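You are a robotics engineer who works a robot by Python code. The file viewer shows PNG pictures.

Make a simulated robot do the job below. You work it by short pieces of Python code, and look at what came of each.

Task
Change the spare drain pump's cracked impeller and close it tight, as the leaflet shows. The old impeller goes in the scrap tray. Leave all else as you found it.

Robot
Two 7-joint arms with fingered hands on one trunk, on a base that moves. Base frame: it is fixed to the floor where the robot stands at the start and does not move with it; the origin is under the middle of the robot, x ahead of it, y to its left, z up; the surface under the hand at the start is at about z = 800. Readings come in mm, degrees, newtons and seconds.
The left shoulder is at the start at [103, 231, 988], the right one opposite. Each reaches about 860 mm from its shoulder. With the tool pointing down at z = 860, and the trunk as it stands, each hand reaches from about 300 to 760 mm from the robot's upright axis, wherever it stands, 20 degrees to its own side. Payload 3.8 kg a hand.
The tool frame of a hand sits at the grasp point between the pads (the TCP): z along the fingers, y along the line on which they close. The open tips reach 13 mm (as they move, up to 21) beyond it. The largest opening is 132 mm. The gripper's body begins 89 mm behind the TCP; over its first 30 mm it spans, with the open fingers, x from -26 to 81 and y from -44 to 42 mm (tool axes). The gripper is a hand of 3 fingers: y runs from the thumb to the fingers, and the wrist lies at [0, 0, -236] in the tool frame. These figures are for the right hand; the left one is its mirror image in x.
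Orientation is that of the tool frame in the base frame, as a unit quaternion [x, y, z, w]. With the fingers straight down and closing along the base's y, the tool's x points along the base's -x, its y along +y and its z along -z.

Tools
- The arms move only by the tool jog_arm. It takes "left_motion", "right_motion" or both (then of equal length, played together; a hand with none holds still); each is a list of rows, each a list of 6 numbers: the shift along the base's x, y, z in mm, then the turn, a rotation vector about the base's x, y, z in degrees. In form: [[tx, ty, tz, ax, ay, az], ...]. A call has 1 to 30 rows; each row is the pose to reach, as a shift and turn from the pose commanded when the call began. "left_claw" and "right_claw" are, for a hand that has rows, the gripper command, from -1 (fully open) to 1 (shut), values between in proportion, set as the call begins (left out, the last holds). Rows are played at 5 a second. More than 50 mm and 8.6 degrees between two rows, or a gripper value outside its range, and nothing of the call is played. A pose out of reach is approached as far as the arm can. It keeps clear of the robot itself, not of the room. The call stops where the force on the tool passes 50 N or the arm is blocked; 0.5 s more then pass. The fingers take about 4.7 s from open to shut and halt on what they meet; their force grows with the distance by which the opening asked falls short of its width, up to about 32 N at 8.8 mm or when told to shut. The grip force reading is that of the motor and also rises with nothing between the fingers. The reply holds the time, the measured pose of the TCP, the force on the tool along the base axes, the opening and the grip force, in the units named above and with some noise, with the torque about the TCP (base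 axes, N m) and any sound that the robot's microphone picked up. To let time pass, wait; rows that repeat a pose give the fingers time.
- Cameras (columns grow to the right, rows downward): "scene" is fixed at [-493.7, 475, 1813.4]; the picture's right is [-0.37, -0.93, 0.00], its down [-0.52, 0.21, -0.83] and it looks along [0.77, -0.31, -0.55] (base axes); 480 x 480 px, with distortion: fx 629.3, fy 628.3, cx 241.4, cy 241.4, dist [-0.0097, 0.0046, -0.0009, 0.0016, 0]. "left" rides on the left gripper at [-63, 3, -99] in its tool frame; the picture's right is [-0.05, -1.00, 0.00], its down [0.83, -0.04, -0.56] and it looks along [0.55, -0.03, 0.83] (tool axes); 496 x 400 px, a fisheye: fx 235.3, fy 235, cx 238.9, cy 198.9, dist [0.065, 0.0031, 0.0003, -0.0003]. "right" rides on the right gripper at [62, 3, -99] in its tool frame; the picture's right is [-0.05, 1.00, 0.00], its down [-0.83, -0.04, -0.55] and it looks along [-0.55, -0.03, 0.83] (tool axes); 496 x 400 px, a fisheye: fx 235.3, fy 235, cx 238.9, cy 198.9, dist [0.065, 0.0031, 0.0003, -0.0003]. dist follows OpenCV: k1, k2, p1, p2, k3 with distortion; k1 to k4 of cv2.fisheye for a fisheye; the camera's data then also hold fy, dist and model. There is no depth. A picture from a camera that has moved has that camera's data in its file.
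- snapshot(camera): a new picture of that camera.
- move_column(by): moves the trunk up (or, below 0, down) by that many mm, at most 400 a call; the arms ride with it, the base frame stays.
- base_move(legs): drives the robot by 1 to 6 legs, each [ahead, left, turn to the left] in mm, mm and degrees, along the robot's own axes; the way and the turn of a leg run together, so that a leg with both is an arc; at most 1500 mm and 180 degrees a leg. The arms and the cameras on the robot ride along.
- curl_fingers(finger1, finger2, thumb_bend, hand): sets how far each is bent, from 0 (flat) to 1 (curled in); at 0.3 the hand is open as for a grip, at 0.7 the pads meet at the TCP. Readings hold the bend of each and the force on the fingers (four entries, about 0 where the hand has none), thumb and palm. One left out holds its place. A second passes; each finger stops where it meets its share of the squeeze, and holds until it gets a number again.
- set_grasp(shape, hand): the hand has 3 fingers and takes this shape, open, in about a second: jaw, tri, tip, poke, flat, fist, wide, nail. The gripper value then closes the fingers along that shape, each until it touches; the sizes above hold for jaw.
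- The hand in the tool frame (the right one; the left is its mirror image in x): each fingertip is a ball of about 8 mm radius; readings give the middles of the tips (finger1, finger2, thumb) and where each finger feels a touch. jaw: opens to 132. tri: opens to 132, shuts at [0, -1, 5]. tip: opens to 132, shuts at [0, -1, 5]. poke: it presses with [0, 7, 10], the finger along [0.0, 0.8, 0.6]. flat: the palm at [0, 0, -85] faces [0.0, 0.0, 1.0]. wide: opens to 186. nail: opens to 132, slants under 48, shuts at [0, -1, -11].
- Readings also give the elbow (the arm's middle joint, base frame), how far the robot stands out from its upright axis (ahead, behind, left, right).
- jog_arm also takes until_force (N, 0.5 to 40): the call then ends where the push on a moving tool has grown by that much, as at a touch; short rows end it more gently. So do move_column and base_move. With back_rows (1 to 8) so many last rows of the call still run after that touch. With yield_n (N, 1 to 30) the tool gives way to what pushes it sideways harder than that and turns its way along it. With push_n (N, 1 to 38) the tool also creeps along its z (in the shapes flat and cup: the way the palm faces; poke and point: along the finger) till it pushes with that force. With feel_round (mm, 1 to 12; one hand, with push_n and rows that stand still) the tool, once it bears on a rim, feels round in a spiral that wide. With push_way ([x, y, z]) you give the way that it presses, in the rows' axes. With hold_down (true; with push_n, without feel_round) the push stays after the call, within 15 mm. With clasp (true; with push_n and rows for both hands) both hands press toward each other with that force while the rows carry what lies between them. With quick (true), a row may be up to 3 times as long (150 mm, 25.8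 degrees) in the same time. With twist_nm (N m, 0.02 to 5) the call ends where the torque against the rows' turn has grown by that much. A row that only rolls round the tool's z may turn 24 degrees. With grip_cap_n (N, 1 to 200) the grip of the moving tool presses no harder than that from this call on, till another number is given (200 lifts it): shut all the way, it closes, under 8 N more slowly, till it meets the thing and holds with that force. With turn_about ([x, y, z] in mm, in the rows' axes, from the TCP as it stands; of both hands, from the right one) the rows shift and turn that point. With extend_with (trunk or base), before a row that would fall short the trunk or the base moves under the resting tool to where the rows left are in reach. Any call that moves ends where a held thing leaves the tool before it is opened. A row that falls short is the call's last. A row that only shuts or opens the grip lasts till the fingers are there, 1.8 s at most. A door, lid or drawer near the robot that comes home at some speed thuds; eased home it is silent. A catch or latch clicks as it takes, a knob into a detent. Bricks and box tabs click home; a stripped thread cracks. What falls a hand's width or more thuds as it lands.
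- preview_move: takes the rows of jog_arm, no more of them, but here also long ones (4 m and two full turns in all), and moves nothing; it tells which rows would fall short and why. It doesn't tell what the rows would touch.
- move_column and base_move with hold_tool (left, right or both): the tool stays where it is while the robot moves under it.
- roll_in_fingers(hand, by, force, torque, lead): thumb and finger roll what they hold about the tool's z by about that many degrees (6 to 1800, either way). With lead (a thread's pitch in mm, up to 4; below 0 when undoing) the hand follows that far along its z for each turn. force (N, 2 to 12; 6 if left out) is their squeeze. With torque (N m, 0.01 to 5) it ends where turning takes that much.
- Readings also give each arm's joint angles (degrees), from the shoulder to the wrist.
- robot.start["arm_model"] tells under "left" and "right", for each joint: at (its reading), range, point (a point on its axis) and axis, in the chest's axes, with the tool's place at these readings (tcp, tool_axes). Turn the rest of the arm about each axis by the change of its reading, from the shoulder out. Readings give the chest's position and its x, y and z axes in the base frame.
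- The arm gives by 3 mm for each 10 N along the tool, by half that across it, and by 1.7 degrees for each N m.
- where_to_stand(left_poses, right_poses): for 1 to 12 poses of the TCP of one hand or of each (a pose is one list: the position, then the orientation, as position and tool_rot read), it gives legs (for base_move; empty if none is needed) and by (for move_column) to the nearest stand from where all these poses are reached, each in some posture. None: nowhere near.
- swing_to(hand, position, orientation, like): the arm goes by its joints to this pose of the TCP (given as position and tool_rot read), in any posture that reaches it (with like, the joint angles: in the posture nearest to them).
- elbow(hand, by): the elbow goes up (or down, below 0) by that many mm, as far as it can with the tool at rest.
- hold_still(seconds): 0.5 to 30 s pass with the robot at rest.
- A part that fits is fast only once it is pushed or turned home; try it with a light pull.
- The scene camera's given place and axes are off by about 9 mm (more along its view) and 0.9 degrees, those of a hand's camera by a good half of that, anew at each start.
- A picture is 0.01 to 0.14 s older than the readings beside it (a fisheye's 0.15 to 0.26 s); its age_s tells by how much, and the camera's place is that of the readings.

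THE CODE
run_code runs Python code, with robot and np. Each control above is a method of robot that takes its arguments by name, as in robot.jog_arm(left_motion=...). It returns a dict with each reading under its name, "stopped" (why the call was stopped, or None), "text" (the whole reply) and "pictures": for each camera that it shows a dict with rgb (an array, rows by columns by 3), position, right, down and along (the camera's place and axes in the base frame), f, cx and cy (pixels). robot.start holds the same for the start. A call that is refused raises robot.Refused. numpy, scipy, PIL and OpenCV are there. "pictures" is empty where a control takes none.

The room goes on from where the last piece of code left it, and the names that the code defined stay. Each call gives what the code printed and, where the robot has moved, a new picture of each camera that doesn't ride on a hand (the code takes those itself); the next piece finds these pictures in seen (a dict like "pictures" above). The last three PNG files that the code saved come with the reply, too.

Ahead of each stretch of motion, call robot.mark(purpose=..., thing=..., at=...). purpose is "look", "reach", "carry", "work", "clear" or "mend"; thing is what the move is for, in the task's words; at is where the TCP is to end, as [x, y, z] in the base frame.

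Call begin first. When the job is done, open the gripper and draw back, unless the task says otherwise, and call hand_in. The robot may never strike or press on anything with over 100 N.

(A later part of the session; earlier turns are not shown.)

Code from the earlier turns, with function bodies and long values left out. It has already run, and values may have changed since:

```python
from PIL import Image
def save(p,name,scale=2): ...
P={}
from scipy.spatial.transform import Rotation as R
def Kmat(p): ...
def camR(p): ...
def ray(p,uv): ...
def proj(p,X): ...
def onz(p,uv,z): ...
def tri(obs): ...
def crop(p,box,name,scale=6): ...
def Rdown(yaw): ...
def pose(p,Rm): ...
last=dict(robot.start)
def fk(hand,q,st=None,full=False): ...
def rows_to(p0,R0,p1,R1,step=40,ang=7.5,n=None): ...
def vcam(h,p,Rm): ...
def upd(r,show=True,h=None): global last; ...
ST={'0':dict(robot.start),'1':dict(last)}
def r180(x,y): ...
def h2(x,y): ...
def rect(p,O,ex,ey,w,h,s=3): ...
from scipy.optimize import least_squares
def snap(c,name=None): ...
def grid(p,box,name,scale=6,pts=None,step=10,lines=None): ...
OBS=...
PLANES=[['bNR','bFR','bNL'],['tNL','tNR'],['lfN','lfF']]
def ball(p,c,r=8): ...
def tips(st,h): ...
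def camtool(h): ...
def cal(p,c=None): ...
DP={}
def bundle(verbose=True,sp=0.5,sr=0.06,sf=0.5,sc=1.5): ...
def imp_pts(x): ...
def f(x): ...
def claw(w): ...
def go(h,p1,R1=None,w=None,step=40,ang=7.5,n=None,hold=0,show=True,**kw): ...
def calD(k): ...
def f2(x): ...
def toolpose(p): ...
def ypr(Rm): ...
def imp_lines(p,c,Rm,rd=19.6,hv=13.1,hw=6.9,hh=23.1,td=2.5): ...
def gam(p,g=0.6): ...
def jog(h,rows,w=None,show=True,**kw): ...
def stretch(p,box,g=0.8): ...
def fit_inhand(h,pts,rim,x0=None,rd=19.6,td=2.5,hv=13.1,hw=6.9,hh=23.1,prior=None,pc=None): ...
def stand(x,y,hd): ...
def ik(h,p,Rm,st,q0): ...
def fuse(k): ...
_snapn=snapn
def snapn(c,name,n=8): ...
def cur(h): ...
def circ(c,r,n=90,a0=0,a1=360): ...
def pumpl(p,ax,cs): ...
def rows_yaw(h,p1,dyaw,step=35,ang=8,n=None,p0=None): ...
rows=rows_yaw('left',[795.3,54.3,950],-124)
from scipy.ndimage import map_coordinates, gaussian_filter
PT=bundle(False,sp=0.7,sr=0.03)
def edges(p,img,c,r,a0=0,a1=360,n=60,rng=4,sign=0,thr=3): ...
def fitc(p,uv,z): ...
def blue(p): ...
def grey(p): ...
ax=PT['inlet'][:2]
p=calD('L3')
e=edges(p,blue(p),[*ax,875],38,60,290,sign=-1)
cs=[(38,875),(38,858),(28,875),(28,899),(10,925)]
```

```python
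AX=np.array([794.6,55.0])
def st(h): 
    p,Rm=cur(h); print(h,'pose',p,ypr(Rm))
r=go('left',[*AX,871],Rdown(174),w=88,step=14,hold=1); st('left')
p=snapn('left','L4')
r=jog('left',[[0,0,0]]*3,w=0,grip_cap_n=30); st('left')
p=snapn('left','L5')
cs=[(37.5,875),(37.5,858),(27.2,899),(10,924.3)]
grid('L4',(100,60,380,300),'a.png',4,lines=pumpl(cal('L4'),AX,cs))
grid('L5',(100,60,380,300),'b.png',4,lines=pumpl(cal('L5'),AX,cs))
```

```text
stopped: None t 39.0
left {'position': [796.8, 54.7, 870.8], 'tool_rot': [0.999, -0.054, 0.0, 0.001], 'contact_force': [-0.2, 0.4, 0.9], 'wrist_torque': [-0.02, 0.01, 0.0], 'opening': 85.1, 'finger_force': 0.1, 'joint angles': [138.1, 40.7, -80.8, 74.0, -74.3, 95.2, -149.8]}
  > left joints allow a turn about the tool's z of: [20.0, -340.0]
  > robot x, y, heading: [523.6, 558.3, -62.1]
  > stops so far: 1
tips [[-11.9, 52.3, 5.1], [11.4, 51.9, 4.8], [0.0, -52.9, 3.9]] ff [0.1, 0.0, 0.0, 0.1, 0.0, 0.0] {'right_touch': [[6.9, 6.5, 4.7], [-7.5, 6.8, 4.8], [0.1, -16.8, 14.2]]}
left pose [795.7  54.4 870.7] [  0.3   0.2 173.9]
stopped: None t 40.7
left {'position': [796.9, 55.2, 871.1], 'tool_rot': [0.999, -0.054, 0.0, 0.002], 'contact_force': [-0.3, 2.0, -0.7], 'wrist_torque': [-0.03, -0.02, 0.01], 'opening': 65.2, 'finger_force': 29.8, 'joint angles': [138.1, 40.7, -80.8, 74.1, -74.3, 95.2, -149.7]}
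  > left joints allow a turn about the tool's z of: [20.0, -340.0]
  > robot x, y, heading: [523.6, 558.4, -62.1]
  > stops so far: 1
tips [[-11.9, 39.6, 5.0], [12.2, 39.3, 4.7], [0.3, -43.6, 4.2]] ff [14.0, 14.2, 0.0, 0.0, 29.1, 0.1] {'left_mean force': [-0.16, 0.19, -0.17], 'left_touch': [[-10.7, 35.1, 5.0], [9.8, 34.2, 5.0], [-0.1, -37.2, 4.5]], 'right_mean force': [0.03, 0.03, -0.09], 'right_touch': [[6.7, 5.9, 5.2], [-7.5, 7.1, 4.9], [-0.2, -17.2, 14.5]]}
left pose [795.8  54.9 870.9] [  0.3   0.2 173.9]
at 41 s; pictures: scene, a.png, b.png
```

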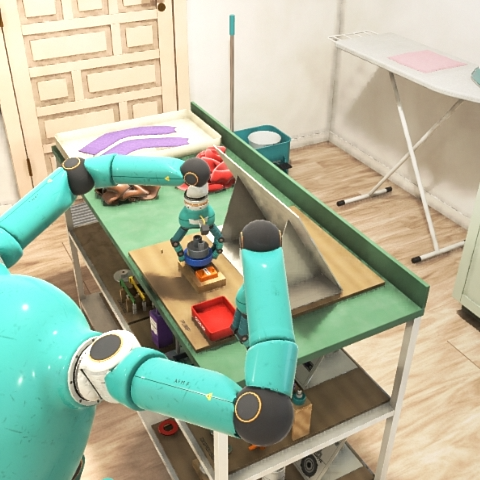

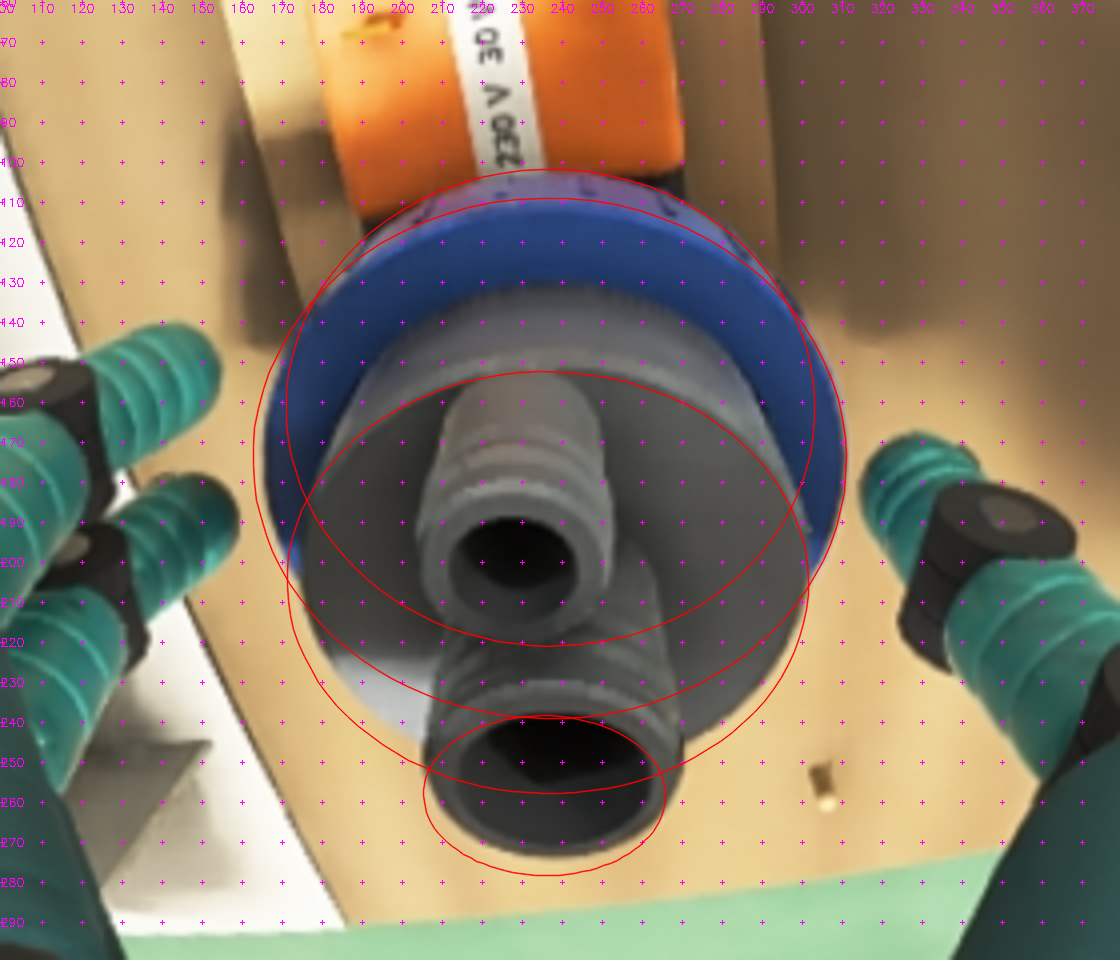

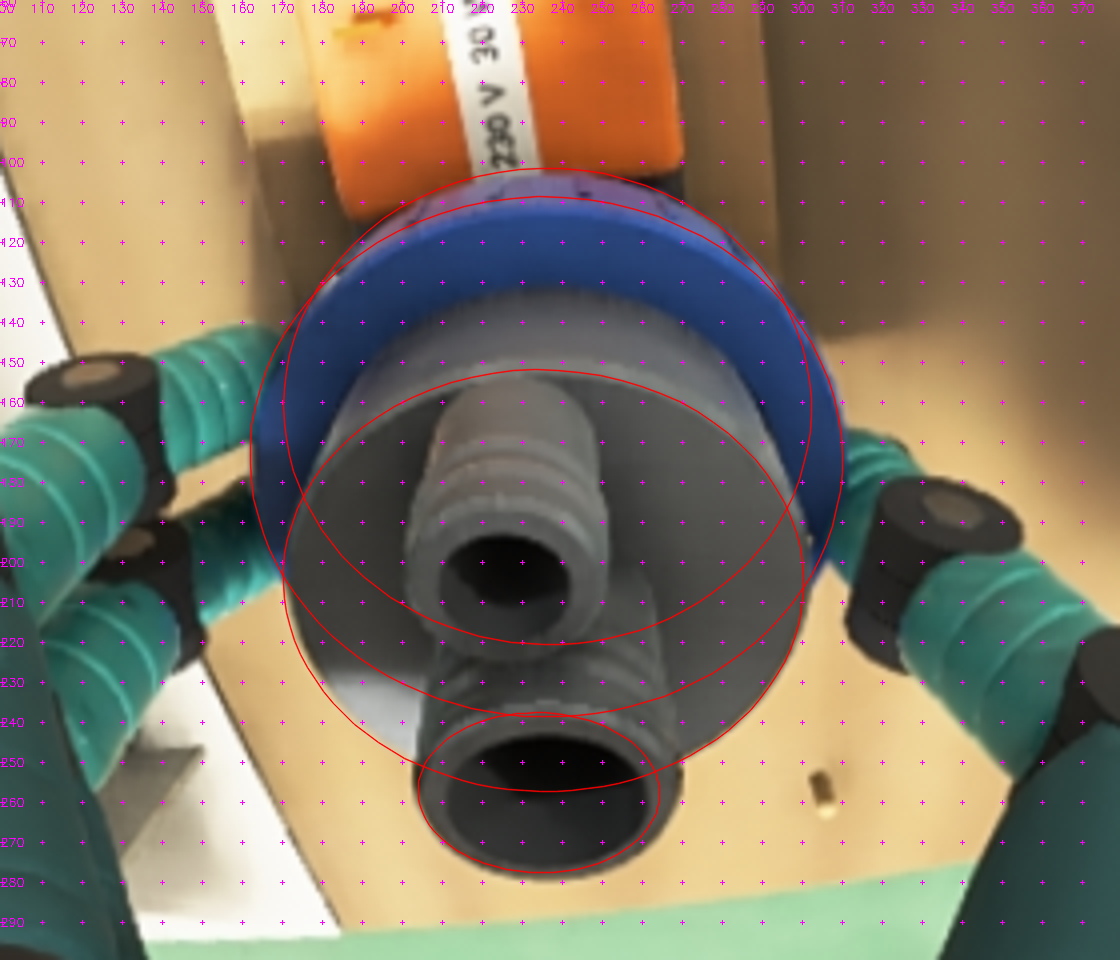

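```python
def brief(r,h):
    print(r['stopped'],'| t',r['clock'],'pos',r[h+'_position'],'ypr',ypr(R.from_quat(r[h+'_tool_rot'])),'F',r.get(h+'_mean force') or r[h+'_contact_force'],'T',r[h+'_wrist_torque'],'open',r[h+'_opening'],'ff',r[h+'_finger forces'],'j7',r[h+'_joint angles'][6])
    print('   tips',r[h+'_fingertips'],'touch',r.get(h+'_touch'))
    for l in r['text'].split('\n'):
        if not any(l.startswith(s) for s in ('left_','right_','chest','clock','trunk','stands','robot x','stops so','left joints','right joints','stopped')): print('  >',l)
def jog(h,rows,w=None,**kw):
    a={h+'_motion':[list(map(float,list(x)+[0]*(6-len(x)))) for x in rows]}
    if w is not None: a[h+'_claw']=claw(w)
    r=upd(robot.jog_arm(**a,**kw),False); brief(r,h); return r
def go(h,p1,R1=None,w=None,step=40,ang=7.5,n=None,hold=0,**kw):
    p0,R0=cur(h); R1=R0 if R1 is None else R1
    rows=rows_to(p0,R0,p1,R1,step,ang,n); rows+=[rows[-1]]*hold
    return jog(h,rows,w,**kw)
robot.mark(purpose='work',thing="the pump's blue ring",at=[795,55,873])
r=jog('left',[[0,0,3*a/360,0,0,a] for a in (2,5,9,14,20,28,36,45)],twist_nm=1.8)
p=snapn('left','L6'); save(p,'a.png')
```

```text
None | t 42.7 pos [795.9, 55.3, 870.1] ypr [   0.2    0.2 -141.2] F [0.7, 0.6, 0.4] T [-0.02, -0.04, -0.04] open 65.2 ff [14.7, 14.6, 0.0, 0.1, 29.6, 0.0] j7 -105.5
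   tips [[-11.9, 39.6, 5.0], [12.2, 39.3, 4.7], [0.3, -43.6, 4.2]] touch [[-10.0, 35.5, 5.2], [9.8, 34.8, 5.2], [-0.7, -36.8, 4.2]]
at 43 s; pictures: scene, a.png
```

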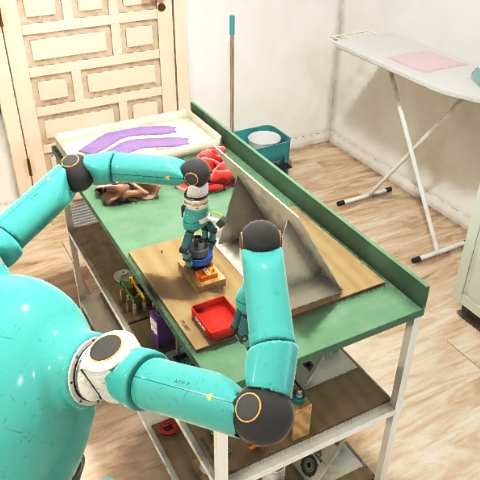

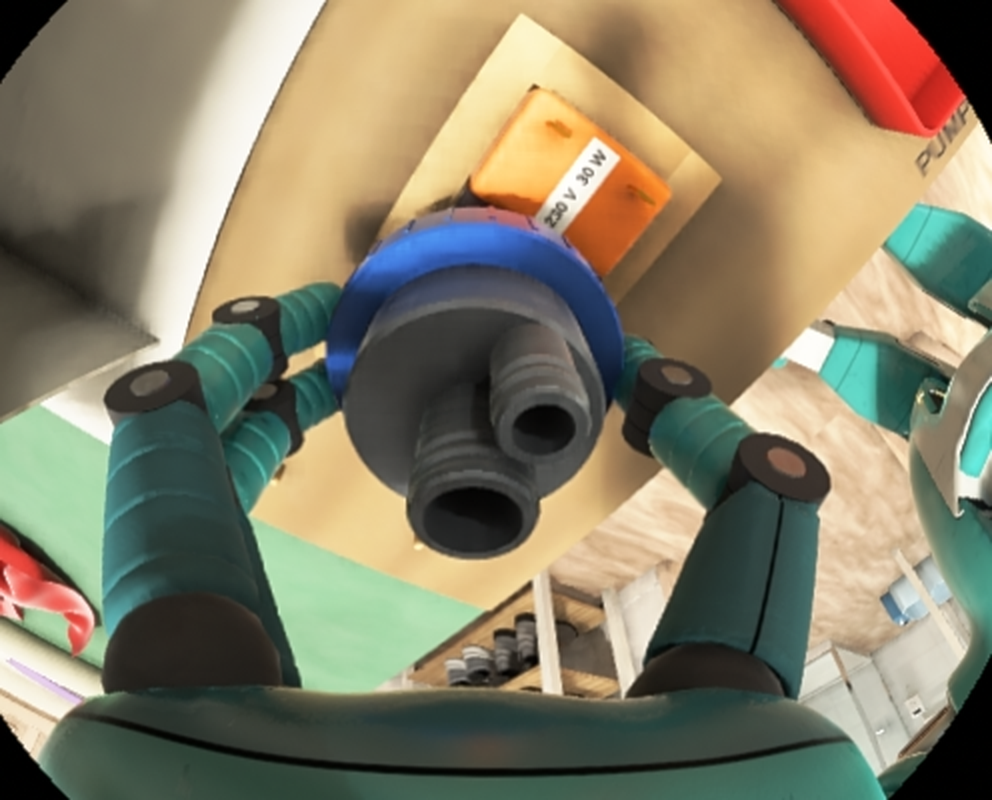

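```python
def screw(h,ang,lead,step=15,hold=3,**kw):
    n=int(np.ceil(abs(ang)/step)); rows=[[0,0,lead*ang*(i+1)/n/360,0,0,ang*(i+1)/n] for i in range(n)]; rows+=[rows[-1]]*hold
    return jog(h,rows,**kw)
r=screw('left',135,3,twist_nm=1.0); st('left')
p=snapn('left','L7'); save(p,'a.png')
```

```text
None | t 45.1 pos [794.3, 55.2, 871.8] ypr [ 0.3  0.2 -6.1] F [-2.36, 0.98, -0.19] T [-0.01, 0.01, 0.04] open 65.1 ff [15.2, 15.9, 0.0, 0.1, 29.5, 0.0] j7 25.8
   tips [[-11.9, 39.6, 5.0], [12.2, 39.3, 4.7], [0.3, -43.6, 4.2]] touch [[-9.9, 35.2, 4.5], [9.5, 34.2, 5.3], [-0.8, -37.0, 4.5]]
left pose [794.3  55.5 871.7] [ 0.2  0.3 -6.1]
at 45 s; pictures: scene, a.png
```

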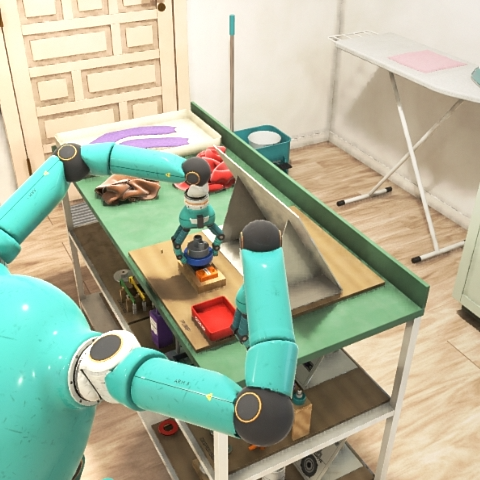

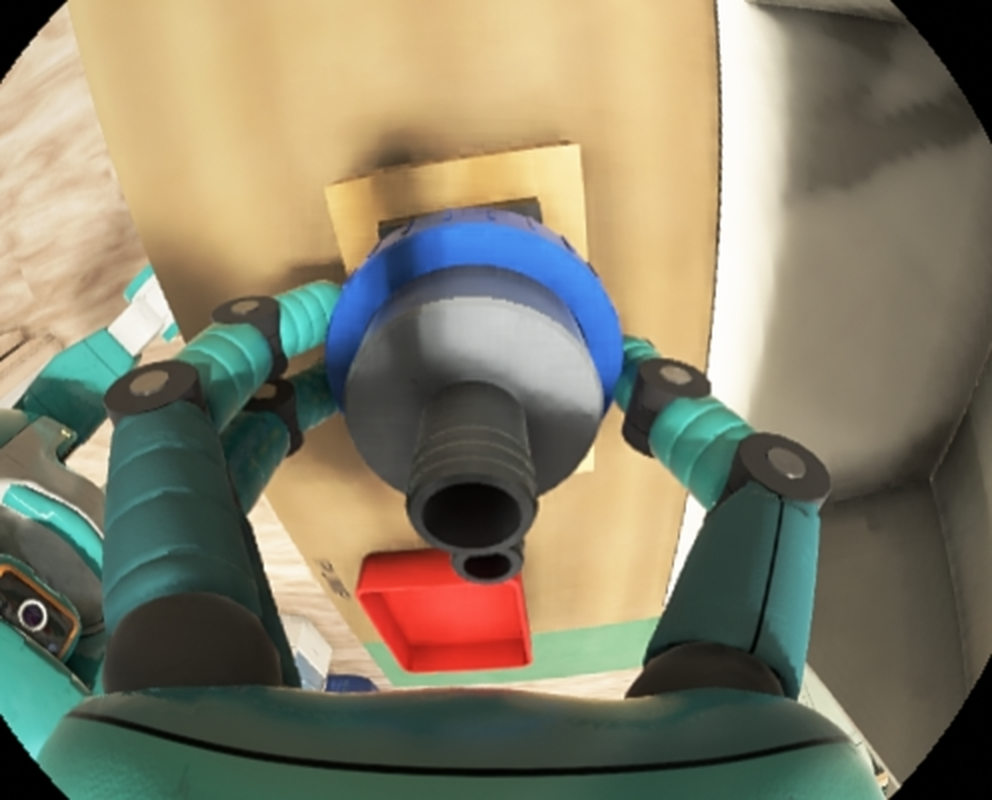

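```python
rows=[[-0.4*(i+1)/9,0.15*(i+1)/9,(3*135/360+0.7)*(i+1)/9,0,0,15*(i+1)] for i in range(9)]; rows+=[rows[-1]]*3
r=jog('left',rows,twist_nm=1.0); st('left')
p=snapn('left','L8'); save(p,'a.png')
```

```text
None | t 47.6 pos [795.4, 54.4, 871.6] ypr [  0.3   0.1 128.9] F [0.2, -1.75, -2.43] T [0.01, -0.02, -0.08] open 65.1 ff [15.3, 15.4, 0.1, 0.1, 30.1, 0.1] j7 154.8
   tips [[-11.9, 39.6, 5.0], [12.2, 39.3, 4.7], [0.3, -43.6, 4.2]] touch [[-10.3, 35.3, 5.9], [9.2, 34.9, 5.0], [0.4, -37.0, 4.4]]
left pose [795.4  54.5 872.4] [  0.4   0.2 129. ]
at 48 s; pictures: scene, a.png
```

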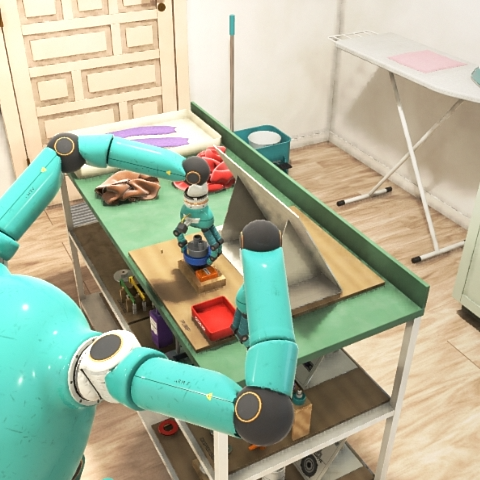

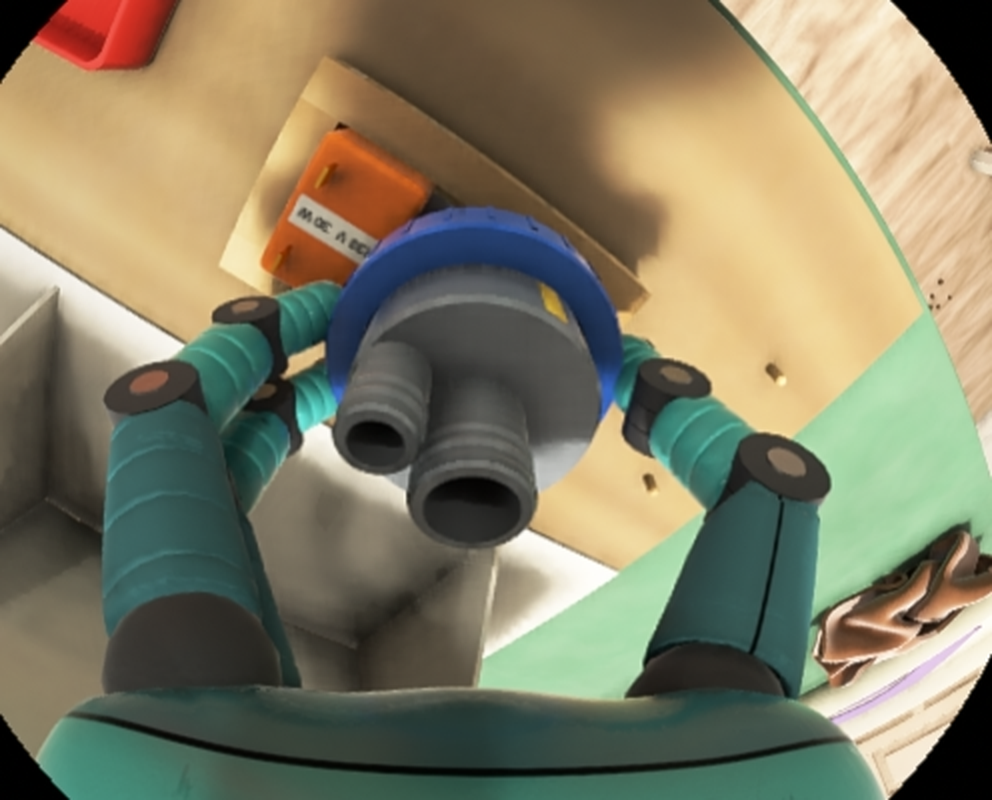

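```python
def rewind(h,ang,d=(0,0,0),w=88):
    n=int(np.ceil(abs(ang)/22.6)); d=np.array(d,float)
    rows=[[*d,0,0,0]]*4+[[*d,0,0,ang*(i+1)/n] for i in range(n)]
    return jog(h,rows,w=w)
r=rewind('left',-315,(0,0,-0.7))
r=jog('left',[[0,0,0]]*2,w=0,grip_cap_n=30); st('left')
p=snapn('left','L9'); save(p,'a.png')
rows=[[0,0,3*15*(i+1)/360+min(0.6,0.2*(i+1)),0,0,15*(i+1)] for i in range(7)]; rows+=[rows[-1]]*2
r=jog('left',rows,twist_nm=1.0); st('left')
p=snapn('left','L10'); save(p,'b.png')
```

```text
None | t 52.5 pos [794.1, 54.6, 873.5] ypr [  0.2   0.1 173.6] F [-0.4, -1.0, 0.5] T [0.01, 0.02, 0.0] open 84.9 ff [0.0, 0.2, 0.0, 0.1, 0.1, 0.1] j7 -149.6
   tips [[-12.2, 52.0, 6.2], [12.3, 52.5, 6.3], [0.0, -53.0, 3.3]] touch None
None | t 54.5 pos [795.5, 53.2, 872.6] ypr [  0.3   0.1 173.8] F [-0.1, -0.7, -0.11] T [-0.04, 0.01, 0.04] open 65.2 ff [15.3, 15.2, 0.0, 0.0, 29.4, 0.0] j7 -149.3
   tips [[-12.7, 38.7, 5.6], [12.0, 40.5, 5.6], [0.2, -42.7, 4.5]] touch [[-10.4, 35.1, 5.1], [10.0, 34.9, 4.7], [0.7, -38.3, 4.2]]
left pose [795.5  53.9 872.7] [  0.4   0.1 173.8]
None | t 56.6 pos [796.9, 54.9, 872.6] ypr [  0.4   0.  -81. ] F [1.53, 1.74, -0.58] T [0.02, -0.03, -0.01] open 65.2 ff [15.7, 15.9, 0.1, 0.1, 29.7, 0.0] j7 -46.1
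   tips [[-12.2, 39.6, 5.6], [12.0, 40.5, 5.6], [0.2, -42.7, 4.5]] touch [[-9.8, 34.9, 5.3], [10.0, 33.8, 5.5], [0.1, -36.8, 4.2]]
left pose [795.6  54.5 873.3] [  0.5   0.1 -80.9]
at 57 s; pictures: scene, a.png, b.png
```

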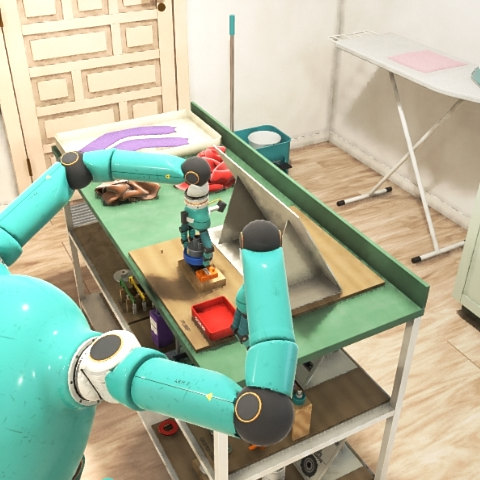

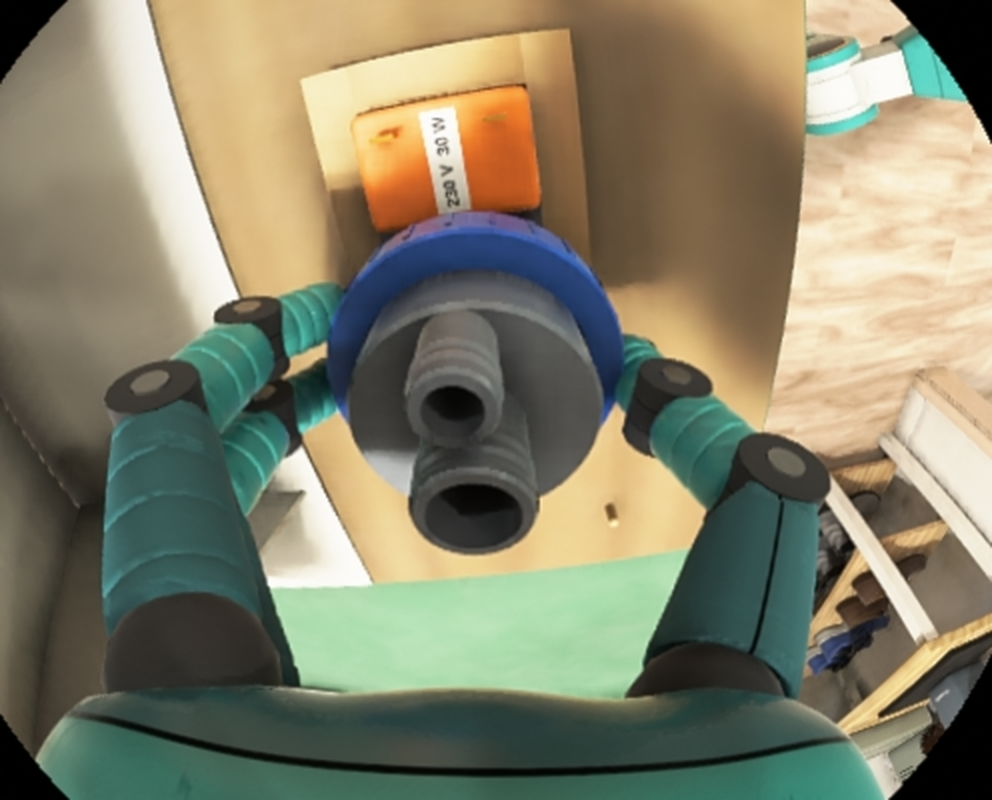

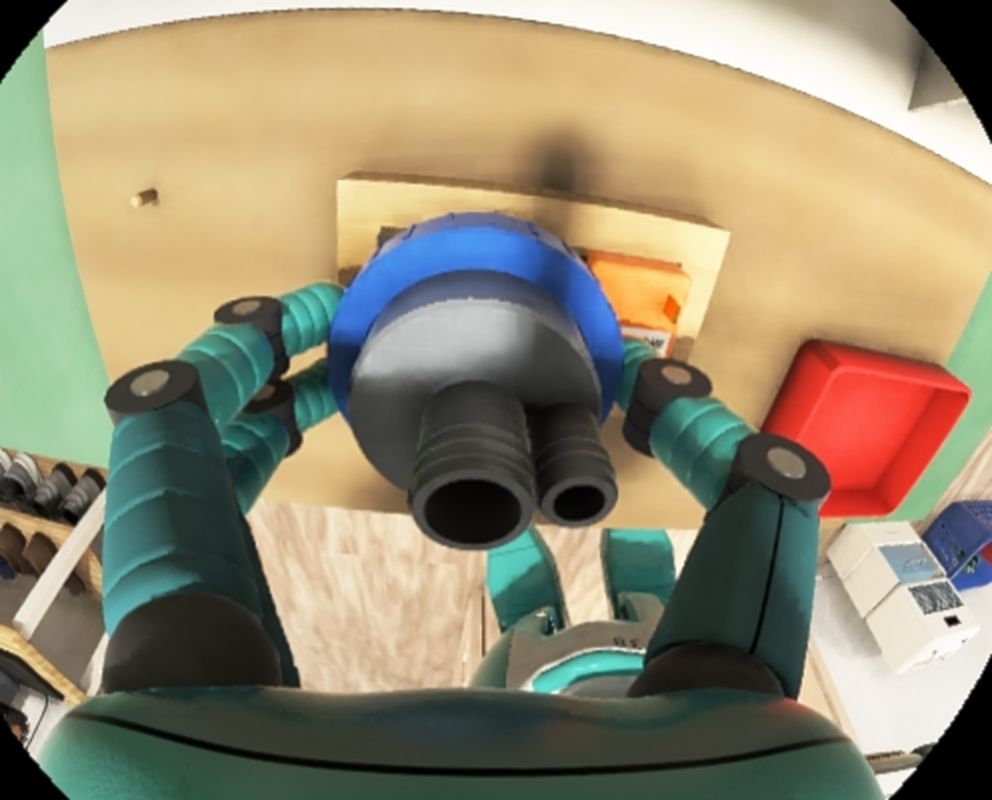

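```python
rows=[[0,0,3*15*(i+1)/360+0.1*(i+1),0,0,15*(i+1)] for i in range(7)]; rows+=[rows[-1]]*2
r=jog('left',rows,twist_nm=1.0); st('left')
p=snapn('left','L11'); save(p,'b.png')
```

```text
None | t 58.4 pos [794.6, 55.9, 874.4] ypr [ 0.5  0.1 23.9] F [-0.17, 2.98, -2.94] T [0.04, 0.03, -0.02] open 65.2 ff [16.0, 15.6, 0.1, 0.1, 29.3, 0.0] j7 55.7
   tips [[-12.2, 39.6, 5.6], [12.0, 40.5, 5.6], [0.2, -42.7, 4.5]] touch [[-10.0, 35.5, 5.8], [10.6, 35.5, 3.9], [0.2, -36.7, 3.7]]
left pose [795.2  56.4 874.2] [ 0.6  0.1 23.8]
at 58 s; pictures: scene, b.png
```

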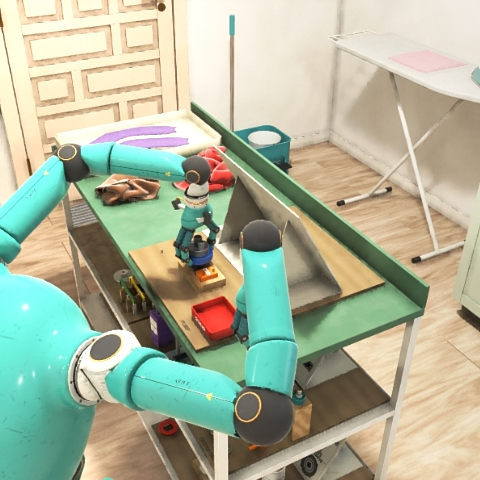

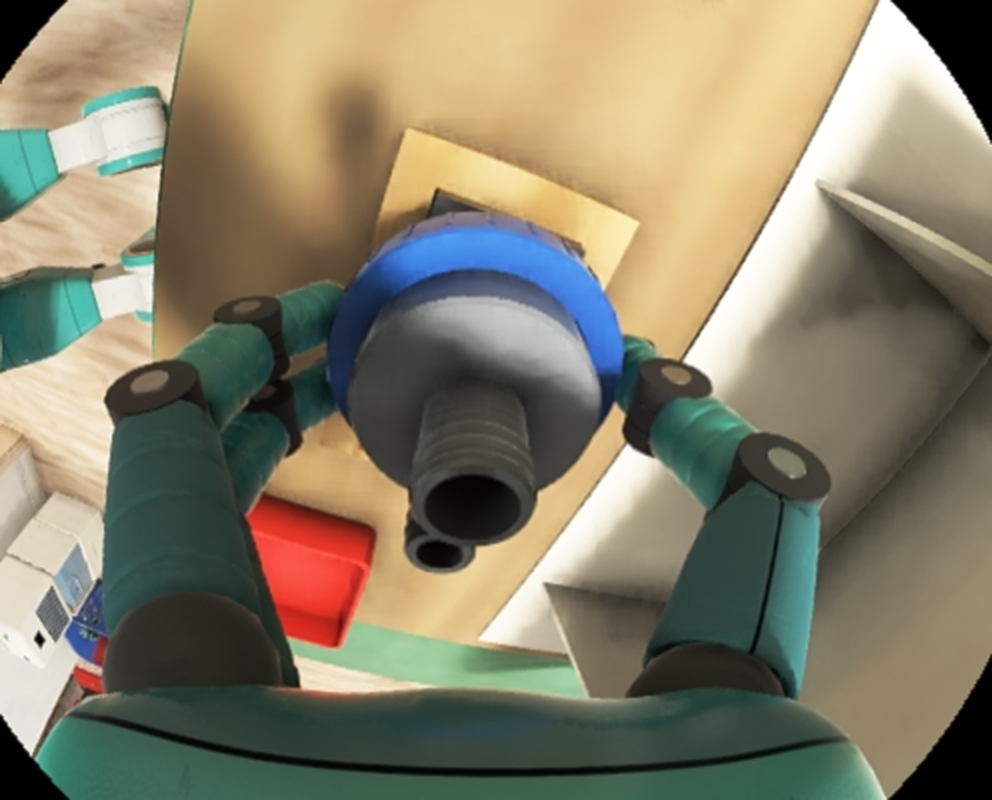

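```python
rows=[[0,0.05*(i+1),3*15*(i+1)/360,0,0,15*(i+1)] for i in range(7)]; rows+=[rows[-1]]*2
r=jog('left',rows,twist_nm=1.0); st('left')
p=snapn('left','L12'); save(p,'b.png')
```

```text
None | t 60.3 pos [793.5, 55.0, 874.8] ypr [  0.4   0.  129.1] F [-0.77, 0.7, -5.12] T [0.0, 0.05, -0.04] open 65.2 ff [15.7, 15.1, 0.0, 0.1, 30.2, 0.1] j7 155.4
   tips [[-12.0, 39.3, 5.0], [12.0, 40.5, 5.6], [0.2, -42.7, 4.5]] touch [[-9.8, 34.7, 5.2], [9.6, 34.9, 5.3], [-0.1, -38.1, 4.0]]
left pose [794.2  54.9 874.8] [  0.4  -0.  129. ]
at 60 s; pictures: scene, b.png
```

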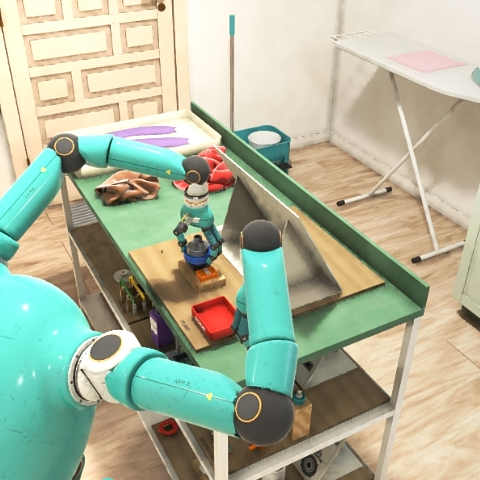

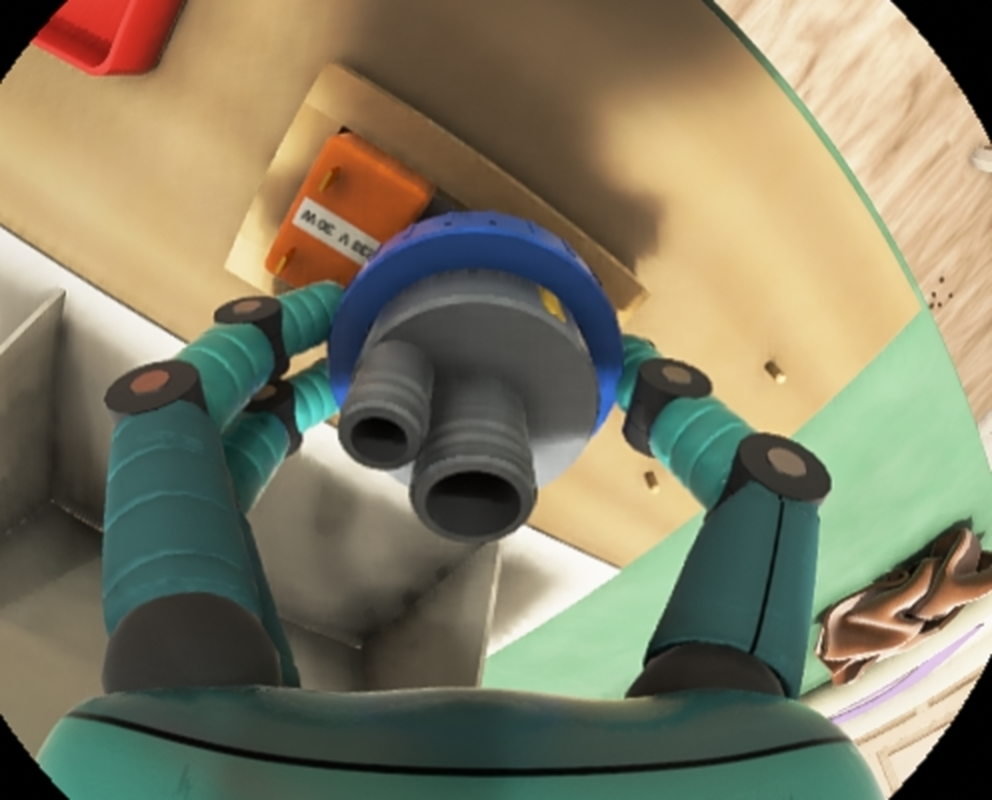

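```python
r=rewind('left',-315,(0,0,-1.6))
r=jog('left',[[0,0,0]]*2,w=0,grip_cap_n=30); st('left')
p=snapn('left','L13')
rows=[[0,0,2.7*15*(i+1)/360+min(1.2,0.3*(i+1)),0,0,15*(i+1)] for i in range(8)]; rows+=[rows[-1]]*2
r=jog('left',rows,twist_nm=1.0); st('left')
p=snapn('left','L14'); save(p,'b.png')
```

```text
None | t 64.5 pos [794.1, 54.0, 875.6] ypr [  0.3   0.1 173.6] F [-0.7, 0.9, 0.5] T [0.01, -0.03, 0.0] open 87.4 ff [0.0, 0.0, 0.0, 0.0, 0.0, 0.0] j7 -149.7
   tips [[-12.7, 52.7, 5.0], [12.8, 52.8, 5.9], [0.0, -52.6, 4.1]] touch None
None | t 66.1 pos [794.3, 54.0, 875.4] ypr [  0.3   0.1 173.7] F [0.12, -0.55, 0.08] T [0.02, -0.01, -0.01] open 65.5 ff [13.9, 14.5, 0.0, 0.0, 27.6, 0.0] j7 -149.5
   tips [[-11.9, 39.2, 5.1], [11.8, 40.7, 5.0], [-0.2, -42.2, 4.3]] touch [[-10.6, 36.0, 5.0], [9.2, 36.1, 4.7], [-0.2, -36.8, 4.2]]
left pose [793.7  55.4 875.3] [  0.3   0.1 173.7]
None | t 68.2 pos [794.5, 54.8, 876.9] ypr [  0.2   0.1 -66.1] F [0.22, -1.21, 0.17] T [0.0, -0.01, 0.0] open 65.4 ff [14.4, 14.7, 0.0, 0.0, 29.0, 0.1] j7 -31.7
   tips [[-11.9, 39.2, 5.1], [11.8, 40.7, 5.0], [-0.2, -42.2, 4.3]] touch [[-9.6, 36.0, 5.2], [10.1, 36.1, 5.2], [0.1, -37.1, 2.7]]
left pose [794.7  54.7 877. ] [  0.3   0.2 -66. ]
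at 68 s; pictures: scene, b.png
```

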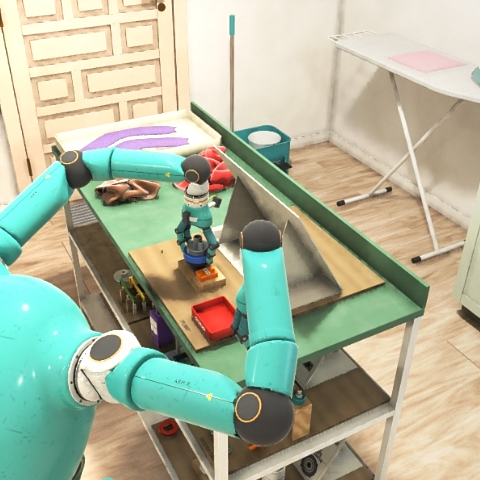

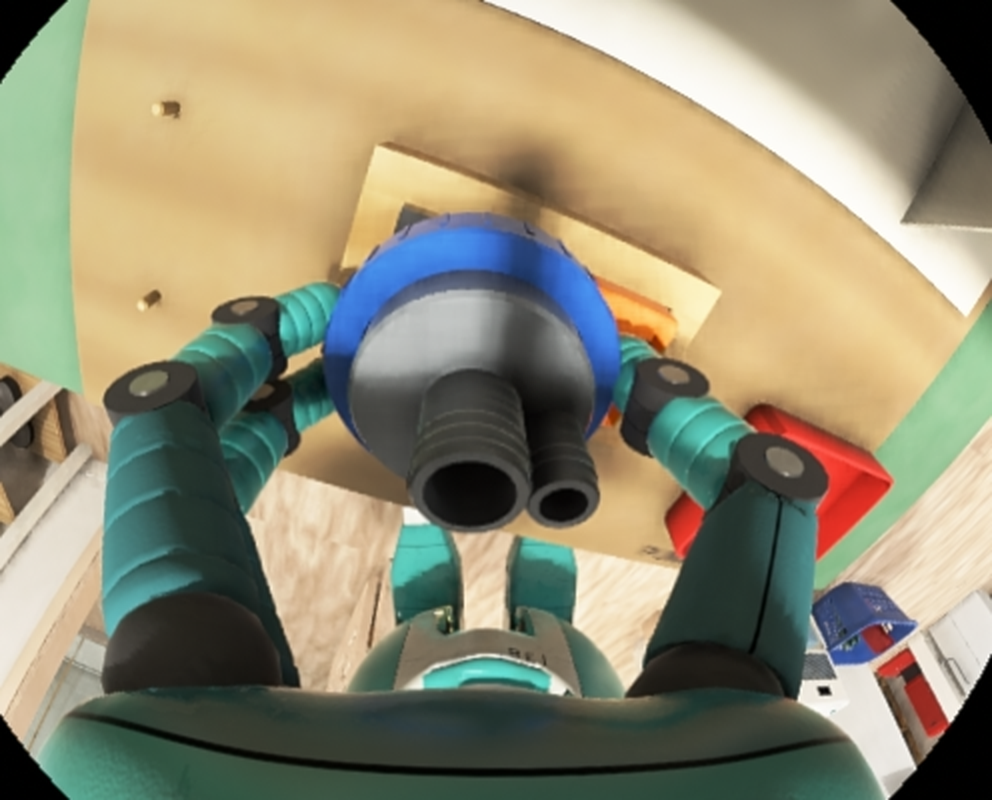

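```python
RINGFREE=cur('left')
robot.mark(purpose='carry',thing="the pump's blue ring",at=[919,119,824])
rows=[[0,0,z] for z in (1,2,3.5,5.5,8,12,17,22,27,32,37,42)]
r=jog('left',rows,until_force=5); st('left')
p=snapn('left','L15'); save(p,'b.png')
p=snapn('right','R10'); grid(p,(180,290,260,390),'a.png',8)
```

```text
None | t 71.1 pos [795.3, 55.3, 920.6] ypr [  0.3   0.2 -66.2] F [-0.2, -0.5, -0.3] T [0.01, 0.0, 0.01] open 65.4 ff [14.3, 14.9, 0.0, 0.1, 28.8, 0.0] j7 -33.7
   tips [[-11.9, 39.2, 5.1], [11.8, 40.7, 5.0], [-0.2, -42.2, 4.3]] touch [[-9.2, 35.9, 5.7], [10.3, 36.3, 4.9], [-0.1, -36.3, 4.0]]
left pose [795.   55.9 920.1] [  0.3   0.4 -66.3]
at 71 s; pictures: scene, b.png, a.png
```

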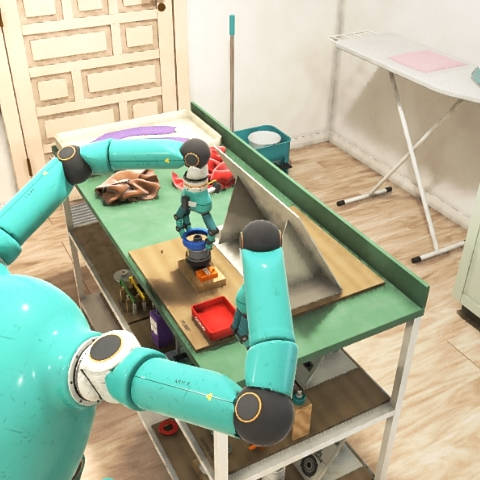

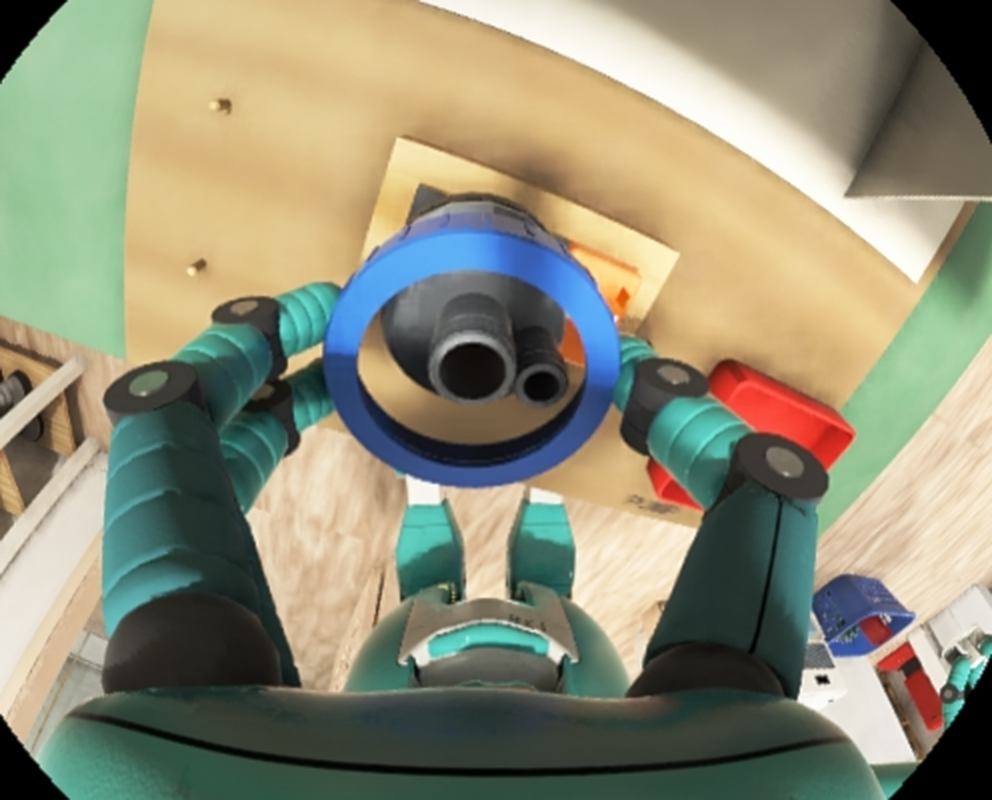

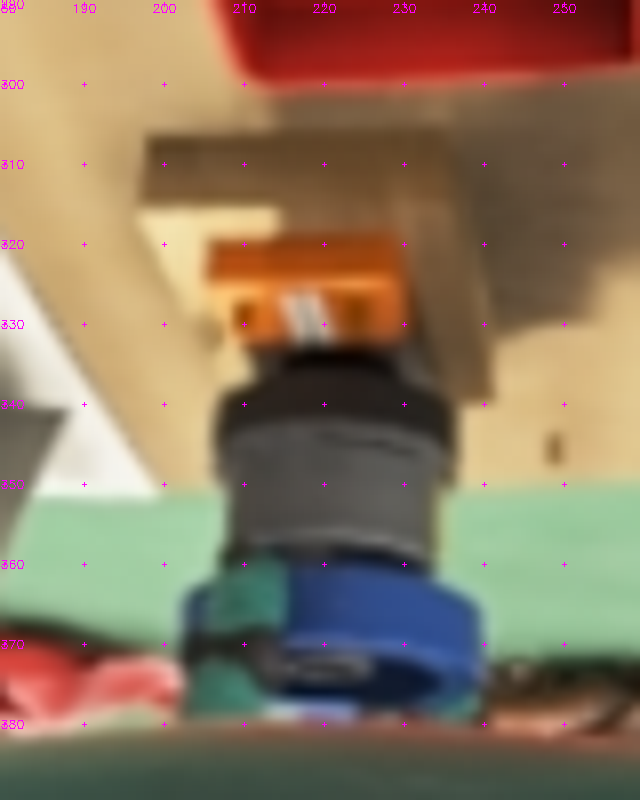

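```python
from scipy.interpolate import PchipInterpolator
def path(h,way,step=30,ang=8,hold=0,slow_end=True):
    # way: list of (position, yaw change from now); a smooth path through them
    p0,R0=cur(h); W=np.array([np.r_[p0,0]]+[np.r_[p,a] for p,a in way],float)
    seg=np.maximum(np.linalg.norm(np.diff(W[:,:3],axis=0),axis=1)/step,np.abs(np.diff(W[:,3]))/ang)
    s=np.r_[0,np.cumsum(seg)]; f=PchipInterpolator(s,W)
    ss=np.linspace(0,s[-1],400); Q=f(ss)
    c=np.r_[0,np.cumsum(np.maximum(np.linalg.norm(np.diff(Q[:,:3],axis=0),axis=1)/step,np.abs(np.diff(Q[:,3]))/ang))]
    n=int(np.ceil(c[-1])); t=list(np.arange(1,n+1)/n*c[-1])
    if slow_end: t=t[:-1]+[c[-1]-0.35*c[-1]/n,c[-1]]
    Q=f(np.interp(t,c,ss))
    rows=[[*(q[:3]-p0),0,0,q[3]] for q in Q]
    return rows+[rows[-1]]*hold
RING=np.array([917,130.])
r=jog('left',path('left',[([796,56,946],0),([850,88,950],-6),([910,126,905],-15),([*RING,870],-18),([*RING,833],-18)]))
r=jog('left',[[0,0,-z] for z in np.arange(1.5,13,1.0)],until_force=2.5); st('left')
p=snapn('left','L16'); save(p,'b.png')
```

```text
None | t 73.5 pos [916.4, 128.0, 832.8] ypr [  0.2   0.1 -84.2] F [-0.5, -0.2, 0.1] T [-0.02, -0.01, -0.02] open 65.4 ff [14.3, 14.9, 0.1, 0.0, 28.6, 0.0] j7 -54.4
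   tips [[-11.9, 39.2, 5.1], [11.8, 40.7, 5.0], [-0.2, -42.2, 4.3]] touch [[-10.0, 35.9, 4.3], [9.8, 36.4, 4.8], [-1.1, -37.3, 4.3]]
stopped in row 9 (left hand): the force on the tool changed by as much as was asked; the commanded pose now lies on the row's line, as far along as the tool got | t 75.8 pos [917.3, 128.3, 826.8] ypr [  0.3   0.1 -84.2] F [1.1, 0.8, -0.1] T [0.01, -0.04, 0.03] open 65.4 ff [14.4, 15.8, 0.0, 0.0, 29.0, 0.1] j7 -54.1
   tips [[-11.9, 39.2, 5.1], [11.8, 40.7, 5.0], [-0.2, -42.2, 4.3]] touch [[-9.9, 35.8, 5.1], [10.2, 35.7, 5.6], [0.0, -37.1, 3.7]]
left pose [917.3 128.5 826.2] [  0.4   0.1 -84.1]
at 76 s; pictures: scene, b.png
```

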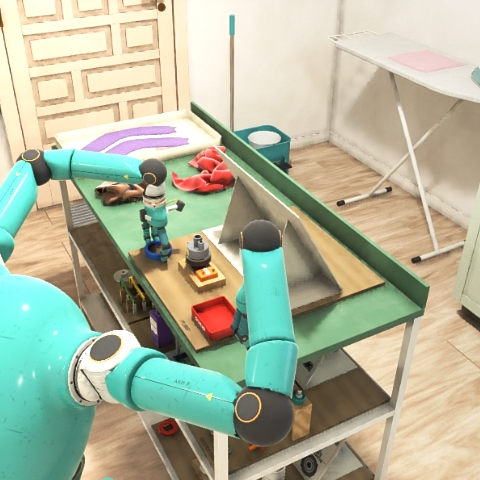

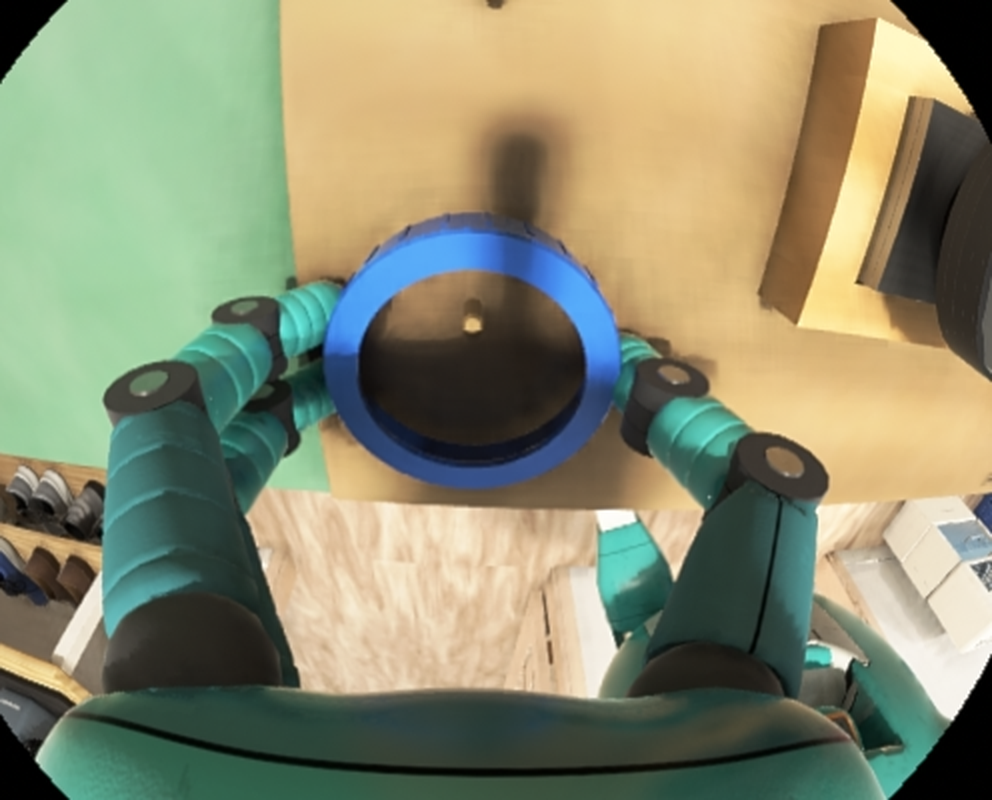

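```python
RINGPOSE=cur('left')
robot.mark(purpose='reach',thing="the pump's grey cover",at=[795,55,891])
x,y,z=RINGPOSE[0]
rows=[[0,0,0.3,0,0,0]]*3+path('left',[([x,y,860],0),([x-10,y-5,920],0),([850,88,955],0),([AX[0]+3,AX[1]+2,948],0),([*AX,930],0),([*AX,905],0)],step=28)
r=jog('left',rows,w=82); st('left')
r=go('left',[*AX,891],Rdown(-84.2),w=62,n=3,hold=2); st('left')
p=snapn('left','L17')
cs=[(31,870),(27.2,899),(10,924.3)]
grid('L17',(100,60,380,300),'a.png',4,lines=pumpl(cal('L17'),AX,cs))
```

```text
None | t 79.8 pos [793.4, 56.6, 905.2] ypr [  0.3   0.1 -84. ] F [-0.1, 0.2, 0.8] T [0.01, -0.03, 0.01] open 82.4 ff [0.0, 0.0, 0.1, 0.0, 0.1, 0.1] j7 -49.7
   tips [[-11.6, 49.3, 4.9], [12.4, 50.0, 4.7], [-0.2, -49.7, 3.5]] touch None
left pose [793.3  56.  905.6] [  0.3   0.1 -84. ]
None | t 81.3 pos [795.0, 54.8, 890.4] ypr [ -0.2   0.2 -84.1] F [-0.06, 0.01, -0.28] T [0.03, 0.01, -0.01] open 59.2 ff [0.0, 0.1, 0.0, 0.0, 0.0, 0.1] j7 -49.9
   tips [[-11.9, 36.3, 5.5], [12.3, 38.5, 5.1], [0.1, -38.7, 3.8]] touch None
left pose [794.6  55.3 889.9] [ -0.1   0.3 -84.1]
at 81 s; pictures: scene, a.png
```

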